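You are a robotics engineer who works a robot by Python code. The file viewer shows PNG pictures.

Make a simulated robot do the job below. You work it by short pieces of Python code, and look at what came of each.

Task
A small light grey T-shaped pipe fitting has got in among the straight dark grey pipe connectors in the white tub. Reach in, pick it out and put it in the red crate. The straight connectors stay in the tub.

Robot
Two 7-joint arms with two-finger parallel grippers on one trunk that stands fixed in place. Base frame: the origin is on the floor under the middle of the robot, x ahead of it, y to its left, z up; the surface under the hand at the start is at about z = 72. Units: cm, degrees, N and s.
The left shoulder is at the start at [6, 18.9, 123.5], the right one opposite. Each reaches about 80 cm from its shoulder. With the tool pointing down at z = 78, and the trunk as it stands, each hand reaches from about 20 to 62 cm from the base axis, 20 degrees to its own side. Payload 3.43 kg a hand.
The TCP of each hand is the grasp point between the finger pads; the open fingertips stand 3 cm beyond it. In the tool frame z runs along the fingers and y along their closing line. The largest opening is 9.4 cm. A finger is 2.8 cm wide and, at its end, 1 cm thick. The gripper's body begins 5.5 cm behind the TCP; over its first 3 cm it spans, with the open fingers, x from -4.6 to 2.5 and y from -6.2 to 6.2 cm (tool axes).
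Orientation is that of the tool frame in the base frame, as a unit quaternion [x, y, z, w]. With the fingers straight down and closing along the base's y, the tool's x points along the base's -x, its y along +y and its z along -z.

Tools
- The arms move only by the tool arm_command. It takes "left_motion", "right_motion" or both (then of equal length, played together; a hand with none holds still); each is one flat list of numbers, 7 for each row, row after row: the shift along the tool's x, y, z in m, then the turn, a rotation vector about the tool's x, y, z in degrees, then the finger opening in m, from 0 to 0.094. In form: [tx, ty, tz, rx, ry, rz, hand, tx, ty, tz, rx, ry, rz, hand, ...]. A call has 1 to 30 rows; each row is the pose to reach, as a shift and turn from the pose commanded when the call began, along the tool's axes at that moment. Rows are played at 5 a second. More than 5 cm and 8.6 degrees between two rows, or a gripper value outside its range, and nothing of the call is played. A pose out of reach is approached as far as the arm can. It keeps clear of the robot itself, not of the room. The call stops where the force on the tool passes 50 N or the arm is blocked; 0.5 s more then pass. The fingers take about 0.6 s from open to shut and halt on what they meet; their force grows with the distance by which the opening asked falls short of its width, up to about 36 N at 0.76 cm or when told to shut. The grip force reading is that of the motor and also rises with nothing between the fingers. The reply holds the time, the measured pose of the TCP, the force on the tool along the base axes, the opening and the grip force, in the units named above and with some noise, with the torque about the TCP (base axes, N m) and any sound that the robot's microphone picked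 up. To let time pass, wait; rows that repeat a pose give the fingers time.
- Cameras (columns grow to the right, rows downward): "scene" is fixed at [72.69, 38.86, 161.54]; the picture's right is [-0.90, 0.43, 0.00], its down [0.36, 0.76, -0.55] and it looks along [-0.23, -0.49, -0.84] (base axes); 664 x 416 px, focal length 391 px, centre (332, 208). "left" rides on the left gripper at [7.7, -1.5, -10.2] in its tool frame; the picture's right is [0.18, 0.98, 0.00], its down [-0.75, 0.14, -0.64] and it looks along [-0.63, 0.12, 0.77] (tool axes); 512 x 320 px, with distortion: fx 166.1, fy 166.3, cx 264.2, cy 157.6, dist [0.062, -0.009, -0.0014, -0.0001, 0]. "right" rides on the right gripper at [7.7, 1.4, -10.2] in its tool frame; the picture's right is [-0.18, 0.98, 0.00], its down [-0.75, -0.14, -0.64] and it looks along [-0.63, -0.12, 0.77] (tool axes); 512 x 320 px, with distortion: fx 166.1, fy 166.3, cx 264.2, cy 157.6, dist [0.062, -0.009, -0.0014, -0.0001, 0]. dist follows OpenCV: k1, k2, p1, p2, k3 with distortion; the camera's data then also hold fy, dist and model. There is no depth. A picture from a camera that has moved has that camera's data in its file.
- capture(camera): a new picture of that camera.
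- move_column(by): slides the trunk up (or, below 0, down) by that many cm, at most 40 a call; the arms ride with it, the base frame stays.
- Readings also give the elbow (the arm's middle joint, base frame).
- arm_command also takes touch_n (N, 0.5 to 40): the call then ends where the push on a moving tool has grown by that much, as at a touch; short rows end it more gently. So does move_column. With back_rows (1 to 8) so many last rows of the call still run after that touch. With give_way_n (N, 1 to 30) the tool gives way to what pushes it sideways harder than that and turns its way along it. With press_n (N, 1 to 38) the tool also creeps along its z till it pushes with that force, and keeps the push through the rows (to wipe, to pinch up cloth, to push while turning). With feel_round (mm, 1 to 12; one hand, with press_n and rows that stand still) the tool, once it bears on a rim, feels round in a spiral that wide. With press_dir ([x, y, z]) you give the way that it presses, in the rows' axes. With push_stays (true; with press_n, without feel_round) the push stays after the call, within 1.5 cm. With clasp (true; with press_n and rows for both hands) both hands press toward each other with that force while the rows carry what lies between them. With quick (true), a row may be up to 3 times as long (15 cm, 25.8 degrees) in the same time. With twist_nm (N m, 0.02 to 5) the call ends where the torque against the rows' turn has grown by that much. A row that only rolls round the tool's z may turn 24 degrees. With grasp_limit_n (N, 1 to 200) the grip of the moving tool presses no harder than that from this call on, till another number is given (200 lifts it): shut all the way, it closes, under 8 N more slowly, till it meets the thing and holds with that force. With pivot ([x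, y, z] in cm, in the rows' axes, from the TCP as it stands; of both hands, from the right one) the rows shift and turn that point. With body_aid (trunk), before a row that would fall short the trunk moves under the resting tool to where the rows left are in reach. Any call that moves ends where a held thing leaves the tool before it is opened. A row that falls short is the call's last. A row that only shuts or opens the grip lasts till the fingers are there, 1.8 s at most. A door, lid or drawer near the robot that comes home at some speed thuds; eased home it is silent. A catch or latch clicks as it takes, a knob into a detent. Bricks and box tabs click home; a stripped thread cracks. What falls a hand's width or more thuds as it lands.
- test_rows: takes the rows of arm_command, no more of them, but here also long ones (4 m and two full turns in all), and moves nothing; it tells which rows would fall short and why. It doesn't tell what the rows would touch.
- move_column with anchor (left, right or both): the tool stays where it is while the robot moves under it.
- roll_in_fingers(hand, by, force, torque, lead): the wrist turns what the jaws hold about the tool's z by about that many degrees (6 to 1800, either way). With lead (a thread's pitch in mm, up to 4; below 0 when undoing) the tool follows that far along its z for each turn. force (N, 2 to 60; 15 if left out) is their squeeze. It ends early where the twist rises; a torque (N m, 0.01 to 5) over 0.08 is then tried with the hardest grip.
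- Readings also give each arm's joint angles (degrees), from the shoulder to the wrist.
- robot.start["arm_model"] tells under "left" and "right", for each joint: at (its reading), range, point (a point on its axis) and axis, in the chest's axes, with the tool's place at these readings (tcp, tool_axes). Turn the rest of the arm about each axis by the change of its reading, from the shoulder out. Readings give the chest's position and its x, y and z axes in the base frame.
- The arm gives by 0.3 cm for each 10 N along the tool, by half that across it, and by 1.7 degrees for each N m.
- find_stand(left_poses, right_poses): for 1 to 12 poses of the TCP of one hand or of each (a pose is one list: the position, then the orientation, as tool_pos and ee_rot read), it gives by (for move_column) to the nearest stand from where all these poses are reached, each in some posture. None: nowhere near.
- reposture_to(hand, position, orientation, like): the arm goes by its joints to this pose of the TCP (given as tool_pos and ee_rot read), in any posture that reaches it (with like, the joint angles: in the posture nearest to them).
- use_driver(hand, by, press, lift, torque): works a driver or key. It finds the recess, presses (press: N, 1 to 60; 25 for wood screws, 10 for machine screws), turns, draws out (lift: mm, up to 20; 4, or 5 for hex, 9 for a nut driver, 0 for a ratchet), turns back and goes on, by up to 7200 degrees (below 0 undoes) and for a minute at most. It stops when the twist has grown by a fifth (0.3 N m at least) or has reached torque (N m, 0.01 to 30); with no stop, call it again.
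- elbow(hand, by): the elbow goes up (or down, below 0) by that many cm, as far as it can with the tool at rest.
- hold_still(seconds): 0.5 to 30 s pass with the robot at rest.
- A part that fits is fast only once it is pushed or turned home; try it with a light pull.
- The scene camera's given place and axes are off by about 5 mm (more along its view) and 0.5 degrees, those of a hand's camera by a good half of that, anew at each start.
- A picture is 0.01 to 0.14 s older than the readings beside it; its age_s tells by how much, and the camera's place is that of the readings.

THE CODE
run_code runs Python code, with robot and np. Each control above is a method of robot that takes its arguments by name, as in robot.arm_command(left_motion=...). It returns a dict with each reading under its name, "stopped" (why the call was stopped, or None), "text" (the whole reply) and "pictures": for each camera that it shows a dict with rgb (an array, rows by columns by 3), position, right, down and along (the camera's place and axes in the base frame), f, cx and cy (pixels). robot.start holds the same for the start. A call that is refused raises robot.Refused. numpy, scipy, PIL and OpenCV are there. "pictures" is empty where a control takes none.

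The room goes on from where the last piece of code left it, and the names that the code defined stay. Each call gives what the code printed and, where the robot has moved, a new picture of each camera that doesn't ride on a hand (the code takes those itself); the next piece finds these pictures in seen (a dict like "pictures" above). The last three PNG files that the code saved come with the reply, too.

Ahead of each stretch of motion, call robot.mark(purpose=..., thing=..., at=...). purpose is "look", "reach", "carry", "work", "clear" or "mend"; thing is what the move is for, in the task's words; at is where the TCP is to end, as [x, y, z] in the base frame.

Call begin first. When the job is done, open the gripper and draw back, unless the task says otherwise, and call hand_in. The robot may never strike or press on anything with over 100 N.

Request:
begin()

```text
The code runs in /workdir/runs/start0.
t: 0.0
left_tool_pos: [52.59, 12.47, 99.15]
left_ee_rot: [0.0, 1.0, 0.0, -0.001]
left_contact_force: [0.4, -1.9, 0.0]
left_ft_torque: [0.01, -0.01, 0.0]
left_gripper_width: 9.41
left_grip_force: 0.1
left_joint angles: [-7.9, 47.5, 13.6, 80.6, 0.0, 38.2, 7.9]
left_elbow: [33.03, 15.24, 138.85]
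right_tool_pos: [45.32, -32.83, 105.6]
right_ee_rot: [0.0, 1.0, -0.001, -0.001]
right_contact_force: [0.5, 0.0, 0.0]
right_ft_torque: [0.01, 0.0, 0.03]
right_gripper_width: 9.42
right_grip_force: 0.0
right_joint angles: [19.7, 20.7, 36.6, 80.7, 0.0, 42.0, -19.6]
right_elbow: [25.71, -25.97, 143.97]
trunk travel left (down, up): [-80.7, 18.3]
chest position: [0.2, 0.0, 123.37]
chest axes: [[1.0, 0.0004, -0.0021], [-0.0004, 1.0, 0.0006], [0.0021, -0.0006, 1.0]]
at 0 s; pictures: scene
```

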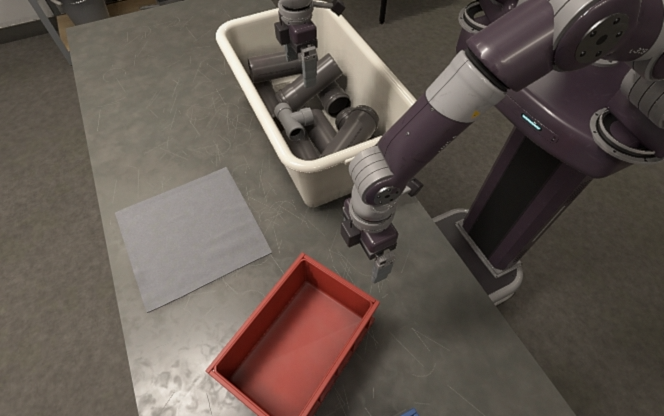

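```python
from PIL import Image
import numpy as np
print(robot.start.keys())
def save(p,name,s=2,box=None):
    im=Image.fromarray(np.asarray(p['rgb']).astype(np.uint8))
    if box: im=im.crop(box)
    im=im.resize((im.width*s,im.height*s),Image.LANCZOS); im.save(name)
S0=robot.capture(camera='scene')['pictures']['scene']
R0=robot.capture(camera='right')['pictures']['right']
L0=robot.capture(camera='left')['pictures']['left']
for p in (S0,R0,L0): print({k:v for k,v in p.items() if k!='rgb'})
save(S0,'s.png',5,(200,0,430,220)); save(R0,'r.png',3); save(L0,'l.png',2)
```

```text
dict_keys(['stopped', 'text', 't', 'left_tool_pos', 'left_ee_rot', 'left_contact_force', 'left_ft_torque', 'left_gripper_width', 'left_grip_force', 'left_joint angles', 'left_elbow', 'right_tool_pos', 'right_ee_rot', 'right_contact_force', 'right_ft_torque', 'right_gripper_width', 'right_grip_force', 'right_joint angles', 'right_elbow', 'trunk travel left (down, up)', 'chest position', 'chest axes', 'pictures', 'arm_model'])
{'position': array([ 72.69,  38.86, 161.54]), 'right': array([-0.9042,  0.4271,  0.    ]), 'down': array([ 0.3575,  0.7568, -0.5472]), 'along': array([-0.2337, -0.4948, -0.837 ]), 'f': 391.0, 'cx': 332.0, 'cy': 208.0, 'age_s': 0.023}
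{'position': array([ 37.56, -31.42, 115.76]), 'right': array([ 0.1834,  0.9831, -0.0019]), 'down': array([ 0.7549, -0.1395,  0.6408]), 'along': array([ 0.6296, -0.1189, -0.7677]), 'f': 166.1, 'cx': 264.2, 'cy': 157.6, 'fy': 166.3, 'dist': array([ 0.062 , -0.009 , -0.0014, -0.0001,  0.    ]), 'model': 'radial', 'age_s': 0.046}
{'position': array([ 44.93,  10.94, 109.26]), 'right': array([-0.1852,  0.9827,  0.0011]), 'down': array([0.753 , 0.1411, 0.6426]), 'along': array([ 0.6314,  0.1198, -0.7662]), 'f': 166.1, 'cx': 264.2, 'cy': 157.6, 'fy': 166.3, 'dist': array([ 0.062 , -0.009 , -0.0014, -0.0001,  0.    ]), 'model': 'radial', 'age_s': 0.032}
at 0 s; pictures: s.png, r.png, l.png
```

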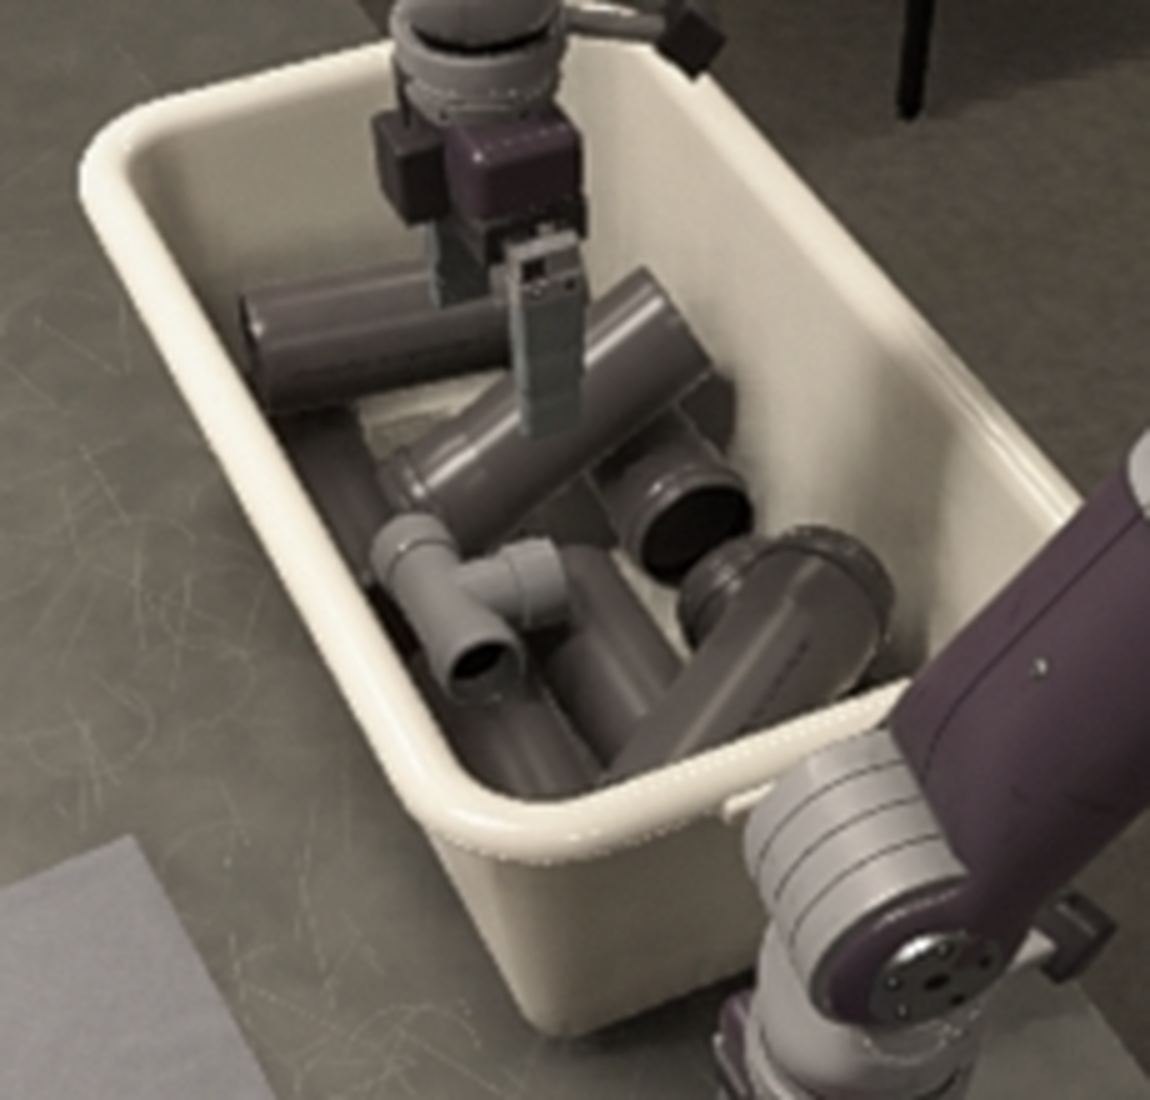

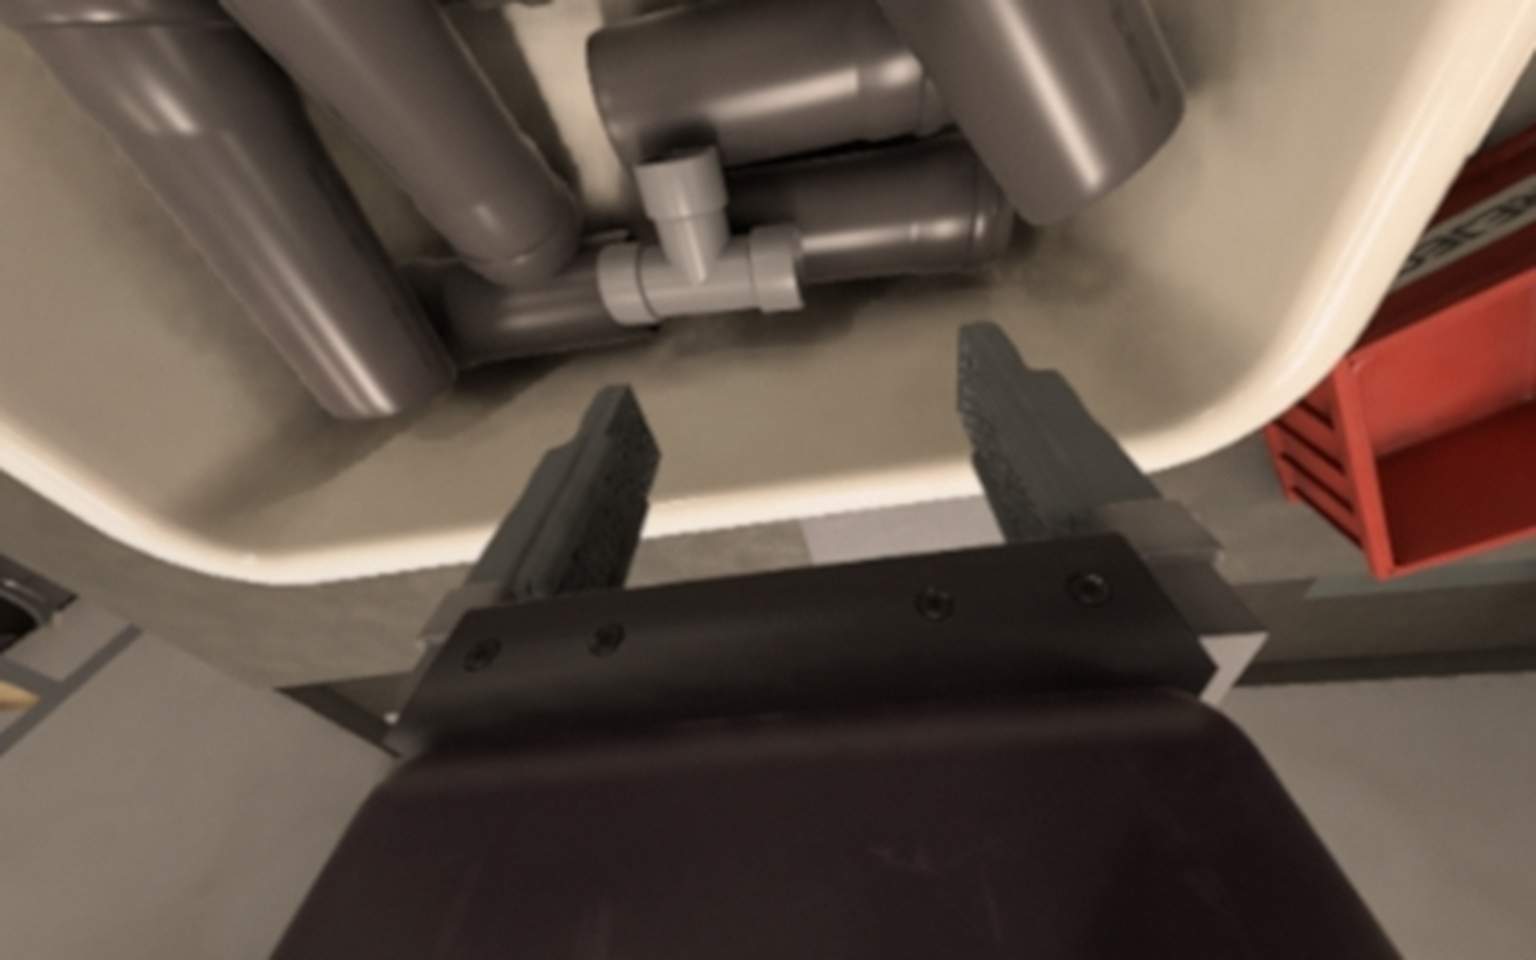

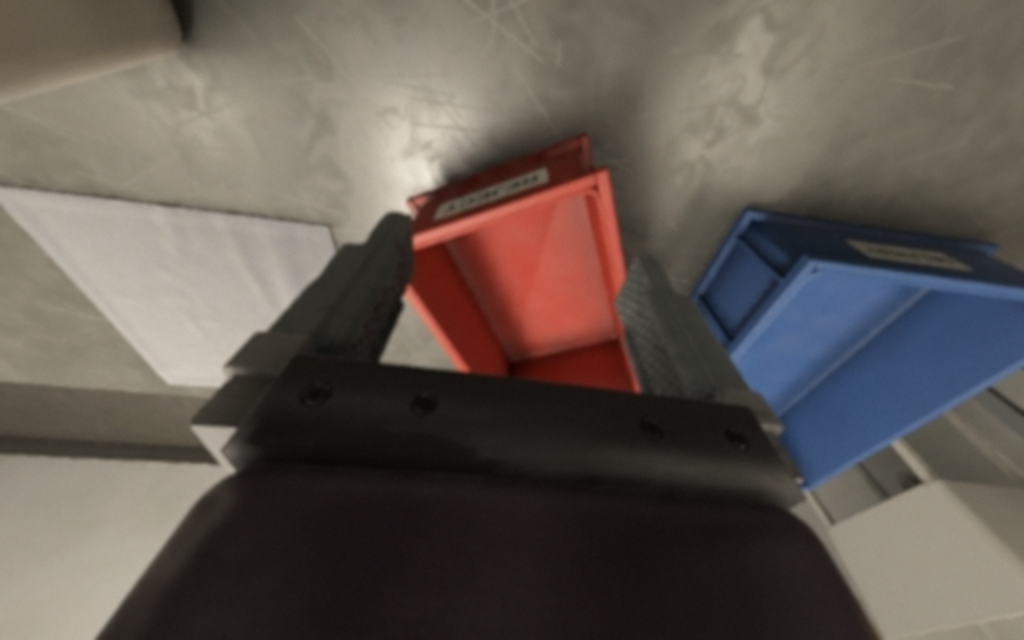

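```python
import cv2
from PIL import ImageDraw
def ray(p,u,v):
    if 'dist' in p:
        K=np.array([[p['f'],0,p['cx']],[0,p['fy'],p['cy']],[0,0,1]])
        x,y=cv2.undistortPointsIter(np.array([[[u,v]]],float),K,np.array(p['dist']),None,None,(3,100,1e-9))[0,0]
    else: x,y=(u-p['cx'])/p['f'],(v-p['cy'])/p['f']
    d=x*p['right']+y*p['down']+p['along']; return np.array(p['position']),d/np.linalg.norm(d)
def proj(p,X):
    X=np.atleast_2d(np.array(X,float))-p['position']
    c=np.stack([X@p['right'],X@p['down'],X@p['along']],1)
    if 'dist' in p:
        K=np.array([[p['f'],0,p['cx']],[0,p['fy'],p['cy']],[0,0,1]])
        return cv2.projectPoints(c,np.zeros(3),np.zeros(3),K,np.array(p['dist']))[0][:,0]
    return np.stack([p['cx']+p['f']*c[:,0]/c[:,2],p['cy']+p['f']*c[:,1]/c[:,2]],1)
def onz(p,u,v,z):
    o,d=ray(p,u,v); return o+d*(z-o[2])/d[2]
def tri(*obs):
    A=np.zeros((3,3));b=np.zeros(3);rs=[]
    for p,u,v in obs:
        o,d=ray(p,u,v);M=np.eye(3)-np.outer(d,d);A+=M;b+=M@o;rs.append((M,o))
    X=np.linalg.solve(A,b);return X.round(2),[round(float(np.linalg.norm(M@(X-o))),2) for M,o in rs]
def zoom(p,name,box,s,step=10,pts=None,gain=1.0):
    a=np.clip(np.asarray(p['rgb']).astype(float)*gain,0,255).astype(np.uint8)
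    im=Image.fromarray(a).crop(box); im=im.resize((im.width*s,im.height*s),Image.BICUBIC)
    d=ImageDraw.Draw(im)
    for u in range((box[0]//step+1)*step,box[2],step):
        x=(u-box[0]+.5)*s; d.line([(x,0),(x,8)],fill='yellow'); d.text((x+2,8),str(u),fill='yellow')
        for v in range((box[1]//step+1)*step,box[3],step):
            y=(v-box[1]+.5)*s; d.ellipse([x-1,y-1,x+1,y+1],fill='yellow')
    for v in range((box[1]//step+1)*step,box[3],step):
        y=(v-box[1]+.5)*s; d.line([(0,y),(8,y)],fill='yellow'); d.text((10,y-4),str(v),fill='yellow')
    if pts is not None:
        for u,v in pts:
            x=(u-box[0]+.5)*s;y=(v-box[1]+.5)*s; d.ellipse([x-1.5,y-1.5,x+1.5,y+1.5],fill='red')
    im.save(name)
zoom(S0,'s.png',(260,85,335,155),14,gain=1.4); zoom(R0,'r.png',(180,30,290,125),10,gain=1.3)
```

```text
at 0 s; pictures: s.png, r.png
```

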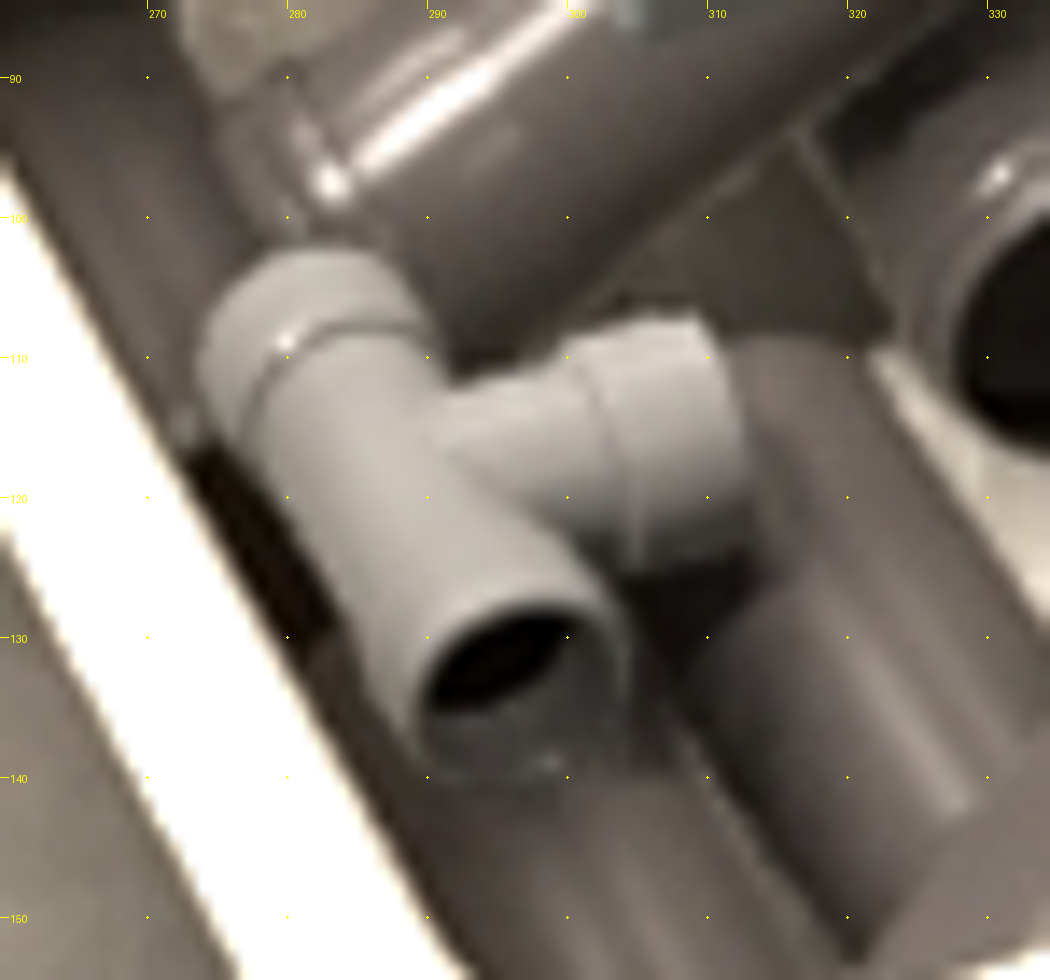

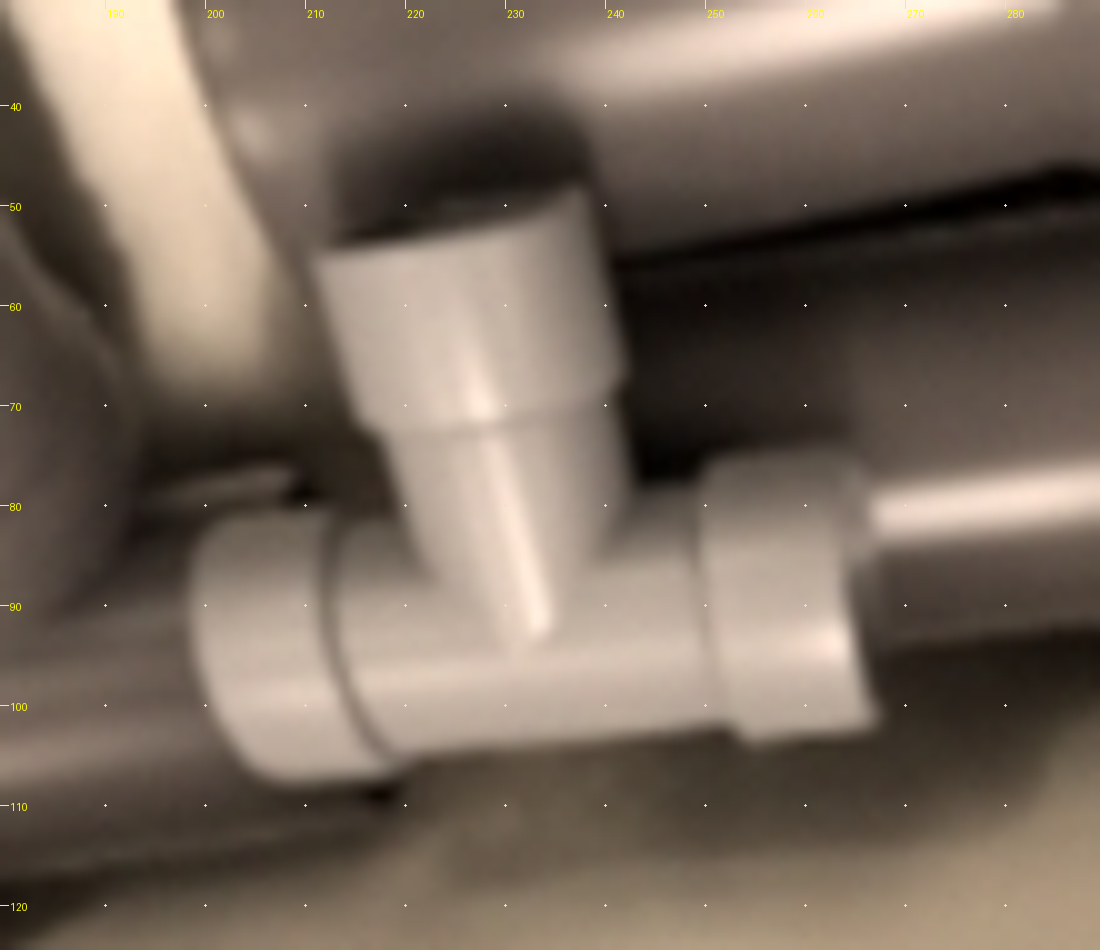

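```python
print('A',tri((S0,281.5,109),(R0,204,95)))
print('B',tri((S0,296.5,134),(R0,265.5,88)))
print('C',tri((S0,310.5,115.5),(R0,224.5,51.5)))
print('notch',tri((S0,290,115.5),(R0,233.5,94)))
zoom(S0,'s.png',(190,235,400,416),5,step=20); zoom(L0,'l.png',(180,50,350,210),6,step=20)
zoom(S0,'t.png',(200,0,430,220),5,step=20)
```

```text
A (array([ 48.18, -46.73,  80.25]), [0.68, 0.68])
B (array([ 48.51, -33.57,  82.4 ]), [0.74, 0.74])
C (array([ 41.7 , -39.55,  81.42]), [0.77, 0.77])
notch (array([ 47.97, -39.66,  83.74]), [0.65, 0.65])
at 0 s; pictures: s.png, l.png, t.png
```

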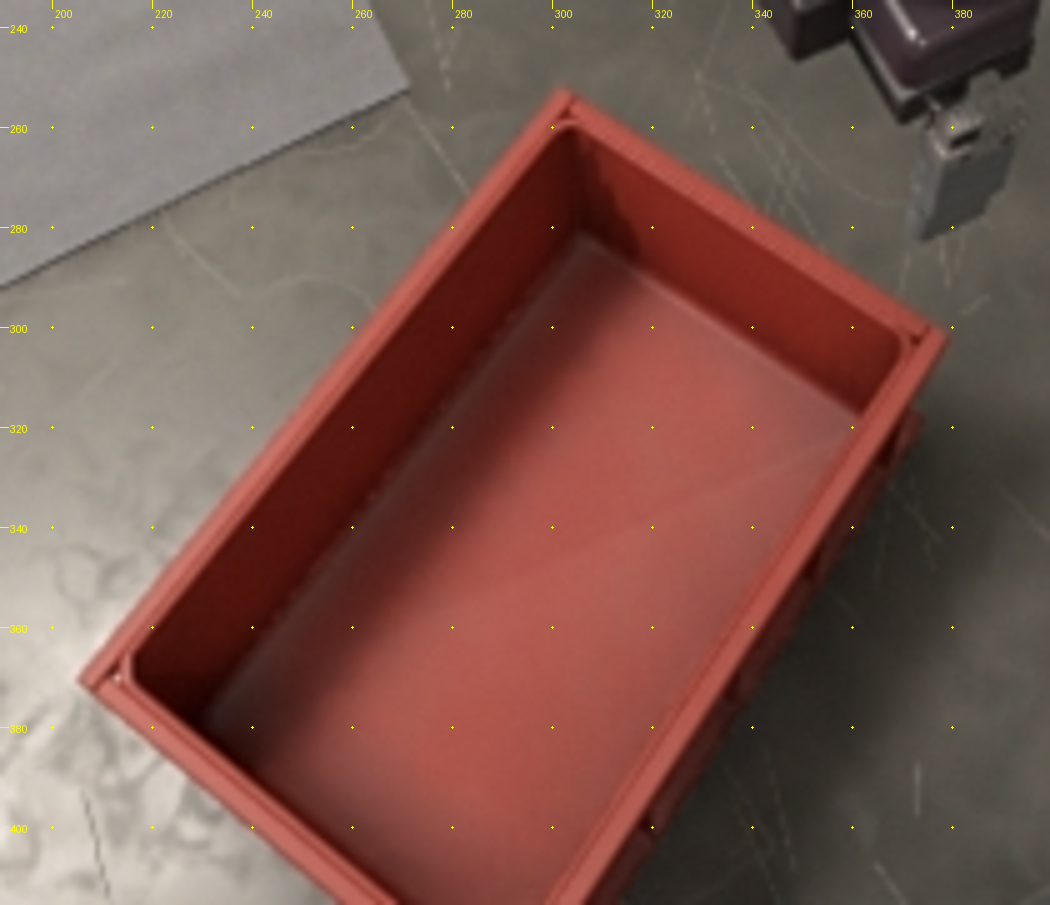

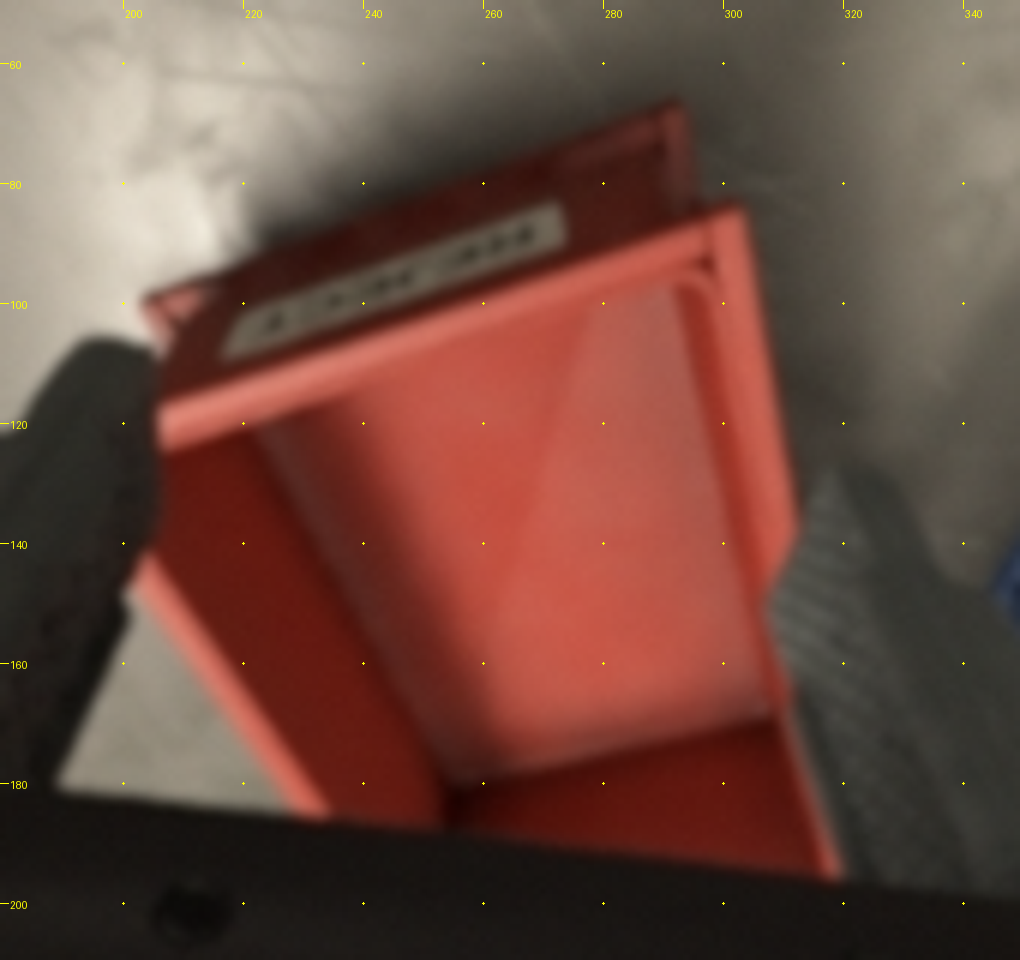

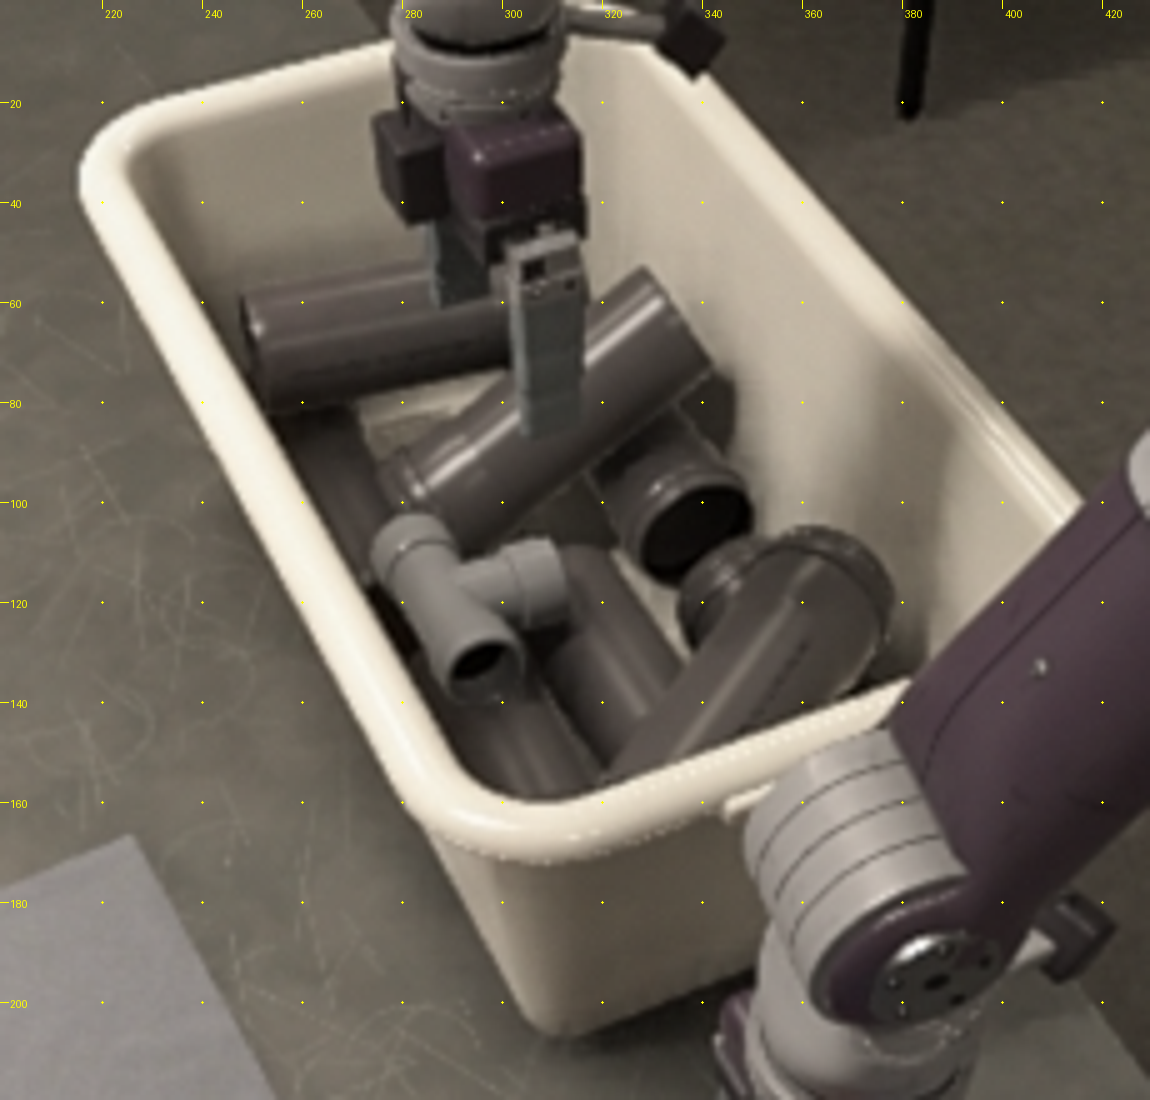

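```python
for nm,c in (('R',[45.32,-32.83,105.6]),('L',[52.59,12.47,99.15])):
    c=np.array(c)
    for s in (1,-1):
        P=[c+[dx,s*dy,-3] for dy in (4.7,5.7) for dx in(-1.4,1.4)]
        print(nm,s,proj(S0,P).round(1).tolist(), proj(R0 if nm=='R' else L0,P).round(1).tolist())
print('crate corner',tri((S0,379.5,302),(L0,304,83.5)))
print('crate bottom corner',tri((S0,374.5,319),(L0,293,66)), onz(L0,293,66,72),onz(L0,203,99,72))
print('inner floor corner',tri((S0,229,379),(L0,254,182)))
print('cloth',tri((S0,271.5,252.5),(L0,164.5,113)),tri((S0,226,167),(L0,0,93)))
for z in (82,84):
  print([onz(S0,u,v,z).round(1).tolist() for u,v in ((379.5,302),(302.5,252),(205.5,370.5))])
zoom(S0,'s.png',(270,20,340,100),12)
zoom(R0,'r.png',(0,0,512,320),3,step=20)
```

```text
R 1 [[320.6, 82.1], [309.4, 85.6], [322.4, 84.7], [311.1, 88.2]] [[318.5, 107.3], [317.6, 136.2], [331.3, 105.0], [328.9, 134.4]]
R -1 [[304.5, 58.7], [293.6, 61.8], [302.8, 56.3], [292.1, 59.4]] [[209.8, 126.1], [221.0, 150.9], [199.0, 127.9], [211.4, 152.3]]
L 1 [[388.4, 272.8], [374.8, 279.0], [391.2, 277.5], [377.5, 283.8]] [[320.5, 125.3], [309.0, 150.3], [331.3, 127.1], [318.6, 151.7]]
L -1 [[364.1, 231.8], [351.1, 237.2], [361.6, 227.7], [348.7, 233.1]] [[211.2, 106.1], [211.9, 135.3], [198.3, 103.7], [200.5, 133.4]]
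crate corner (array([51.6 , 17.95, 83.12]), [0.32, 0.32])
crate bottom corner (array([51.65, 17.89, 71.7 ]), [0.24, 0.24]) [51.41940346 17.99647832 72.        ] [61.41517414  0.1897261  72.        ]
inner floor corner (array([86.15, 15.63, 72.28]), [0.32, 0.32])
cloth (array([67.32, -9.25, 70.68]), [0.13, 0.13]) (array([ 69.61, -41.66,  70.66]), [0.08, 0.08])
[[51.5, 17.4, 82.0], [61.6, -0.3, 82.0], [88.2, 15.1, 82.0]]
[[52.1, 18.0, 84.0], [61.9, 0.7, 84.0], [87.8, 15.7, 84.0]]
at 0 s; pictures: s.png, r.png
```

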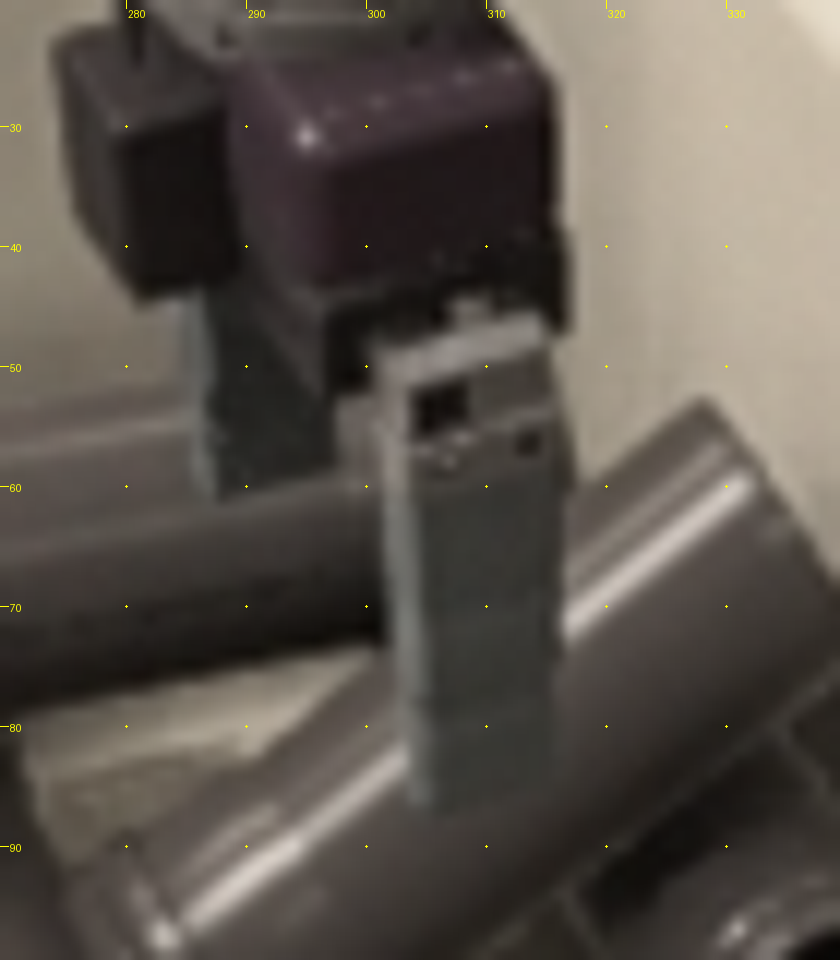

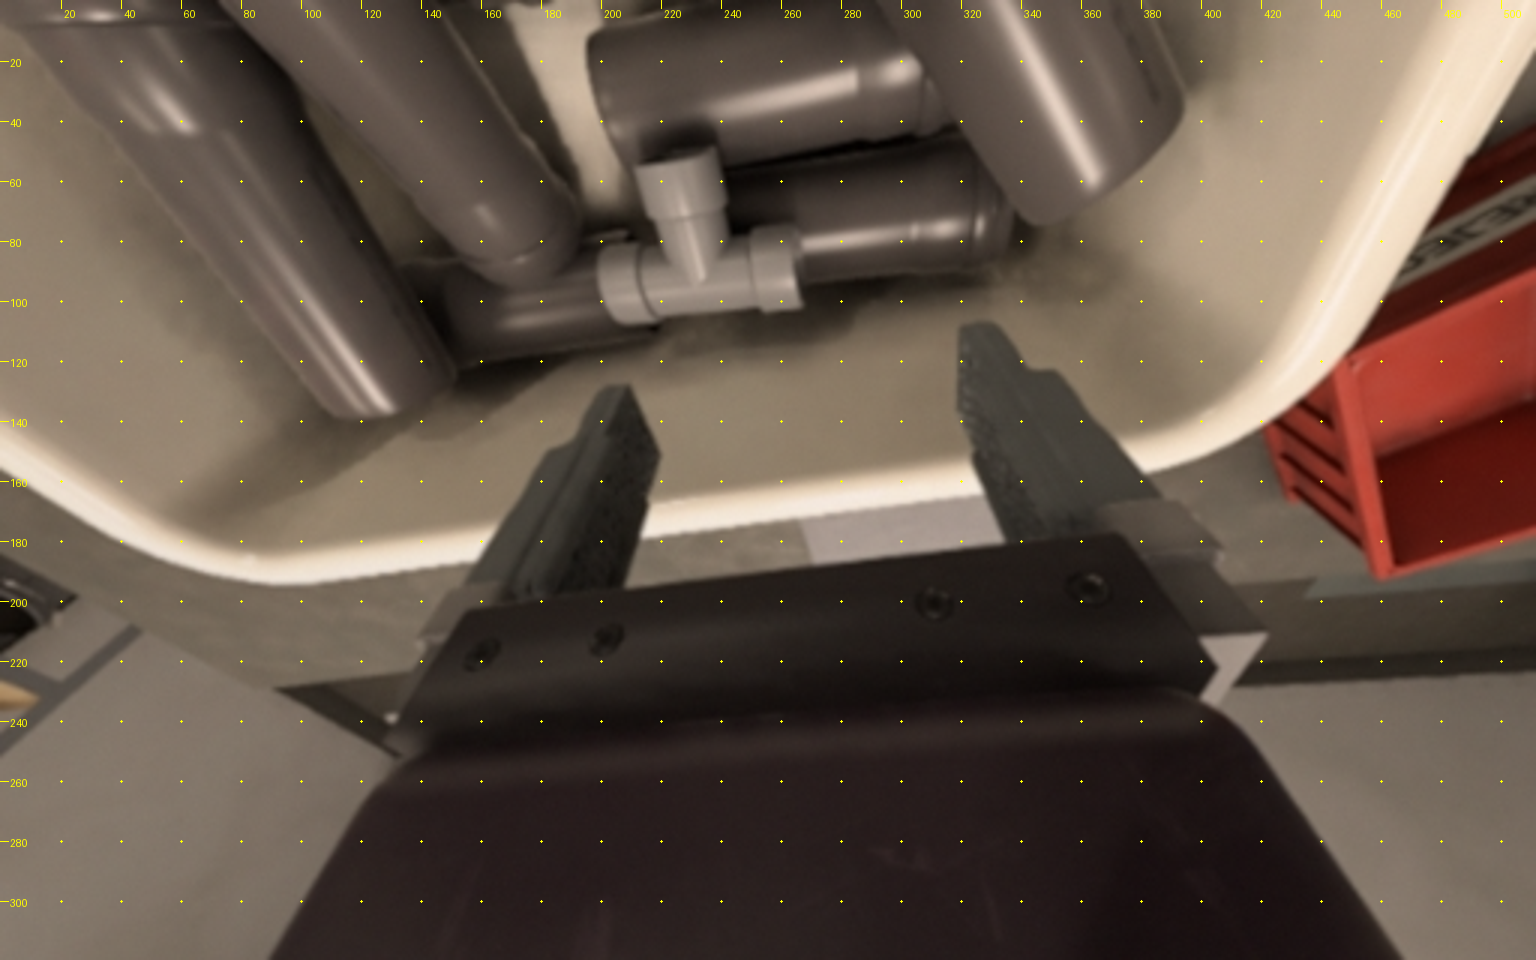

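```python
from scipy.optimize import least_squares
from scipy.spatial.transform import Rotation as Ro
def adj(p,q):
    p=dict(p);R=Ro.from_rotvec(np.radians(q[3:6]))
    p['position']=p['position']+q[:3]
    for k in('right','down','along'):p[k]=R.apply(p[k])
    return p
cr=np.array([45.32,-32.83,105.6]);cl=np.array([52.59,12.47,99.15])
kn=[(cr+[1.4,5.7,-3],(304.8,87.5)),(cr+[-1.4,5.7,-3],(316,84.3)),(cr+[1.4,-4.7,-3],(287.5,61.3)),(cl+[1.4,5.7,-3],(373.8,282.8)),(cl+[-1.4,5.7,-3],(387,277))]
def res(q):
    S=adj(S0,q);r=list(q[:3]/.5)+list(q[3:6]/.5)
    for X,uv in kn:r+=list((proj(S,X)[0]-uv)/.7)
    for a,b in (((379.5,302),(304,83.5)),((229,379),(254,182)),((271.5,252.5),(164.5,113))):
        r.append(np.dot(ray(S,*a)[0]-ray(L0,*b)[0],(lambda n:n/np.linalg.norm(n))(np.cross(ray(S,*a)[1],ray(L0,*b)[1])))/.5)
    return np.array(r)
o=least_squares(res,np.zeros(6));qS=o.x;print(qS.round(2),o.fun.round(1));S=adj(S0,qS)
print('A',tri((S,281.5,109),(R0,204,95)))
print('B',tri((S,296.5,134),(R0,265.5,88)))
print('C',tri((S,310.5,115.5),(R0,224.5,51.5)))
print('notch',tri((S,290,115.5),(R0,233.5,94)))
print('crate corner',tri((S,379.5,302),(L0,304,83.5)), tri((S,302.5,252),(R0,447,119)),tri((S,205.5,370.5),(R0,461,193)))
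print('inner floor corner',tri((S,229,379),(L0,254,182)))
# rim
def sd(p,uv,P,d):
    o,r=ray(p,*uv);n=np.cross(r,d);n/=np.linalg.norm(n);return (o-P)@n
obs=[(S,(218,44)),(S,(281,160)),(S,(226,38)),(S,(291,149)),(R0,(240,176)),(R0,(320,165.5)),(R0,(160,187)),(R0,(240,164)),(R0,(320,152)),(R0,(160,174))]
def rr(q):
    P=np.array([q[0],-40,q[1]]);d=np.array([q[2],1,0]);d/=np.linalg.norm(d)
    return [abs(sd(p,uv,P,d))-q[3] for p,uv in obs]
def mid(q):
    P=np.array([q[0],-40,q[1]]);d=np.array([q[2],1,0]);d/=np.linalg.norm(d)
    return [sd(p,uv,P,d) for p,uv in obs]
o=least_squares(mid,[56,95,0]);print(o.x,o.fun.round(2))
zr=o.x[1]
print([onz(S,u,v,zr).round(1).tolist() for u,v in ((226,38),(291,149),(320,158),(380,135),(412,105),(335,17),(278,15),(235,26))])
```

```text
[-0.37  0.02 -0.22  0.02 -0.04 -0.84] [-0.7  0.  -0.4  0.  -0.1 -1.7  0.3  0.5  0.5 -0.2 -0.4  0.3 -0.2  0.6
  0.5 -0.5 -0.1 -1.6 -1. ]
A (array([ 47.36, -45.79,  81.18]), [0.02, 0.02])
B (array([ 47.8 , -33.16,  82.74]), [0.05, 0.05])
C (array([ 41.03, -39.05,  81.7 ]), [0.0, 0.0])
notch (array([ 47.2 , -39.04,  84.32]), [0.05, 0.05])
crate corner (array([51.32, 18.16, 83.22]), [0.03, 0.03]) (array([60.8 ,  1.17, 83.91]), [0.27, 0.27]) (array([86.91, 15.7 , 83.91]), [0.25, 0.25])
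inner floor corner (array([85.41, 15.63, 72.89]), [0.41, 0.41])
[ 5.62615563e+01  9.53458354e+01 -1.61800814e-03] [ 1.52  1.62 -1.25 -1.5   1.01  1.01  1.04 -1.01 -1.12 -1.24]
[[55.0, -64.2, 95.3], [54.7, -18.0, 95.3], [50.0, -12.8, 95.3], [34.7, -12.9, 95.3], [22.7, -18.1, 95.3], [22.9, -60.0, 95.3], [37.6, -68.4, 95.3], [50.9, -68.7, 95.3]]
at 0 s; pictures: none, as the robot has not moved
```

```python
import json
am=robot.start['arm_model']
print(am['right']); print(am['left'])
Rdown=Ro.from_quat([0,1,0,0])
def ori(yaw,tilt,roll=0):
    return Ro.from_euler('z',yaw,degrees=True)*Ro.from_euler('y',-tilt,degrees=True)*Rdown*Ro.from_euler('z',roll,degrees=True)
u=np.array([np.cos(np.radians(29.2)),np.sin(np.radians(29.2)),0]);m0=np.array([56.05,9.7,0])
for s in (8,12,16):
  for tilt in (20,30,40,50):
    P=m0+u*s+[0,0,76.5]
    out=[]
    for roll in (0,90,-90,180):
        r=robot.find_stand(right_poses=[list(P)+list(ori(29,tilt,roll).as_quat())])
        out.append(r.get('by',r['text']))
    print(s,tilt,P.round(1),out)
```

```text
{'at': [19.65, 20.72, 36.56, 80.65, -0.04, 42.0, -19.61], 'range': [[-129.0, 129.0], [-18.0, 155.0], [-26.0, 95.0], [2.0, 147.0], [-164.0, 164.0], [-115.0, 55.0], [-172.0, 172.0]], 'point': [[5.76, -18.81, -9.94], [5.74, -18.81, 0.06], [10.99, -20.69, 14.93], [25.33, -25.81, 20.62], [33.22, -28.63, 16.54], [44.85, -32.78, 2.91], [44.88, -32.79, -4.09]], 'axis': [[0.0021, -0.0006, -1.0], [0.3363, 0.9418, 0.0001], [0.3363, 0.9418, 0.0001], [0.3363, 0.9418, 0.0001], [0.6325, -0.2257, -0.7409], [0.3358, 0.9419, -0.0003], [0.0031, -0.0014, -1.0]], 'slides': [False, False, False, False, False, False, False], 'tcp': [44.92, -32.81, -17.59], 'tool_axes': [[-1.0, 0.0002, -0.0031], [0.0002, 1.0, -0.0014], [0.0031, -0.0014, -1.0]]}
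{'at': [-7.87, 47.54, 13.62, 80.56, -0.02, 38.21, 7.91], 'range': [[-129.0, 129.0], [-18.0, 155.0], [-26.0, 95.0], [2.0, 147.0], [-164.0, 164.0], [-115.0, 55.0], [-172.0, 172.0]], 'point': [[5.76, 18.95, -9.96], [5.74, 18.96, 0.04], [17.32, 17.36, 10.78], [32.74, 15.23, 15.44], [40.76, 14.12, 10.81], [52.07, 12.55, -3.6], [52.1, 12.55, -10.6]], 'axis': [[-0.0021, 0.0006, 1.0], [0.137, 0.9906, -0.0003], [0.137, 0.9906, -0.0003], [0.137, 0.9906, -0.0003], [-0.6153, 0.0853, 0.7837], [0.1372, 0.9905, -0.0001], [-0.0032, 0.0005, 1.0]], 'slides': [False, False, False, False, False, False, False], 'tcp': [52.14, 12.54, -24.1], 'tool_axes': [[-1.0, -0.0004, -0.0032], [-0.0004, 1.0, -0.0005], [0.0032, -0.0005, -1.0]]}
8 20 [63.  13.6 76.5] [None, None, None, None]
8 30 [63.  13.6 76.5] [None, None, None, None]
8 40 [63.  13.6 76.5] [-50.0, -50.0, -50.0, None]
8 50 [63.  13.6 76.5] [-50.0, -50.0, -50.0, None]
12 20 [66.5 15.6 76.5] [None, None, None, None]
12 30 [66.5 15.6 76.5] [None, None, None, None]
12 40 [66.5 15.6 76.5] [None, None, None, None]
12 50 [66.5 15.6 76.5] [-50.0, -50.0, -50.0, None]
16 20 [70.  17.5 76.5] [None, None, None, None]
16 30 [70.  17.5 76.5] [None, None, None, None]
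16 40 [70.  17.5 76.5] [None, None, None, None]
16 50 [70.  17.5 76.5] [None, None, None, None]
at 0 s; pictures: scene
```

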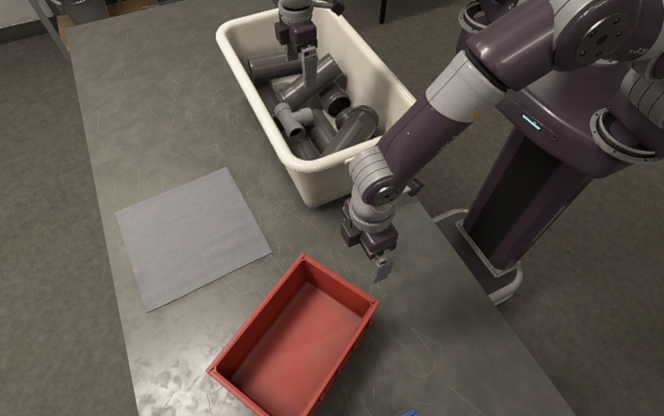

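```python
def sdcyl(P,a,b,r):
    d=b-a;L=np.linalg.norm(d);d=d/L;t=(P-a)@d;rad=np.linalg.norm(P-a-t[...,None]*d,axis=-1)-r;ax=np.abs(t-L/2)-L/2
    return np.minimum(np.maximum(rad,ax),0)+np.hypot(np.maximum(rad,0),np.maximum(ax,0))
def teeparts(q):
    c=q[:3];R=Ro.from_rotvec(q[3:6]);er=R.apply([0,1,0]);eb=R.apply([-1,0,0]);L,Lb,rb,rs,ls=q[6:11]
    return [(c-er*L,c+er*L,rb),(c,c+eb*Lb,rb),(c-er*L,c-er*(L-ls),rs),(c+er*(L-ls),c+er*L,rs),(c+eb*(Lb-ls),c+eb*Lb,rs)]
def silres(p,uvs,parts,c,span=10):
    rs=[ray(p,*uv) for uv in uvs];o=rs[0][0];D=np.array([d for _,d in rs]);t=np.linalg.norm(c-o)+np.linspace(-span,span,800)
    P=o+D[:,None,:]*t[None,:,None]
    return np.min([sdcyl(P,*k).min(1) for k in parts],0)
zs=lambda pts,box,s:[(x/s+box[0]-.5,y/s+box[1]-.5) for x,y in pts]
cS=zs([(197,365),(210,310),(260,262),(320,246),(380,255),(420,305),(440,345),(490,376),(535,364),(600,326),(690,314),(725,370),(748,440),(748,520),(700,557),(640,572),(628,650),(620,730),(560,780),(440,780),(395,745),(362,690),(335,600),(285,510),(225,440)],(260,85),14)
cR=zs([(316,262),(335,340),(355,415),(392,480),(350,520),(300,512),(230,515),(195,560),(190,630),(210,715),(260,778),(320,785),(390,778),(470,755),(580,740),(700,726),(760,742),(860,731),(876,715),(862,470),(820,446),(730,452),(670,483),(628,450),(622,350),(600,260),(585,195)],(180,30),10)
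def rt(q):
    pa=teeparts(q)
    return np.r_[silres(R0,cR,pa,q[:3]),silres(S,cS,pa,q[:3]),(q[10]-2.5)*.3]
o=least_squares(rt,[47.4,-39.2,82,.12,0,0,6.3,6.3,2.2,2.6,2.5],diff_step=None,loss='soft_l1',f_scale=.1,x_scale=[1,1,1,.1,.1,.1,1,1,1,1,1]);qT=o.x
print(qT.round(2),np.degrees(qT[3:6]).round(1),o.fun.round(2))
def rings(parts,n=40):
    out=[]
    for a,b,r in parts:
        d=(b-a)/np.linalg.norm(b-a);e=np.cross(d,[.01,.02,1]);e/=np.linalg.norm(e);f=np.cross(d,e)
        for c in(a,b):
            out+=[c+r*(np.cos(t)*e+np.sin(t)*f) for t in np.linspace(0,2*np.pi,n)]
    return np.array(out)
P=rings(teeparts(qT))
zoom(S,'s.png',(235,40,355,155),9,gain=1.6,pts=proj(S,P)); zoom(R0,'r.png',(70,0,290,150),6,gain=1.6,pts=proj(R0,P))
print(proj(S,R0['position']),proj(S,L0['position']))
zoom(S,'t.png',(330,130,440,290),7,gain=1.6,pts=proj(S,L0['position']))
```

```text
[ 4.765e+01 -3.930e+01  8.201e+01  1.100e-01 -0.000e+00 -3.000e-02
  6.220e+00  6.550e+00  2.160e+00  2.490e+00  2.230e+00] [ 6.6 -0.2 -1.9] [-0.14 -0.12  0.01 -0.01 -0.05 -0.    0.09 -0.03  0.02  0.09  0.01  0.03
  0.02  0.05 -0.03 -0.06  0.03  0.   -0.06  0.03 -0.01  0.09  0.05  0.06
  0.   -0.05  0.03 -0.05  0.    0.   -0.03  0.03 -0.02 -0.11  0.02 -0.02
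 -0.01 -0.02  0.04  0.04 -0.12  0.   -0.02 -0.1   0.04 -0.02 -0.13  0.07
  0.1  -0.01 -0.04 -0.03 -0.08]
[[333.32810445  11.27042018]] [[407.34406189 191.78925574]]
at 0 s; pictures: s.png, r.png, t.png
```

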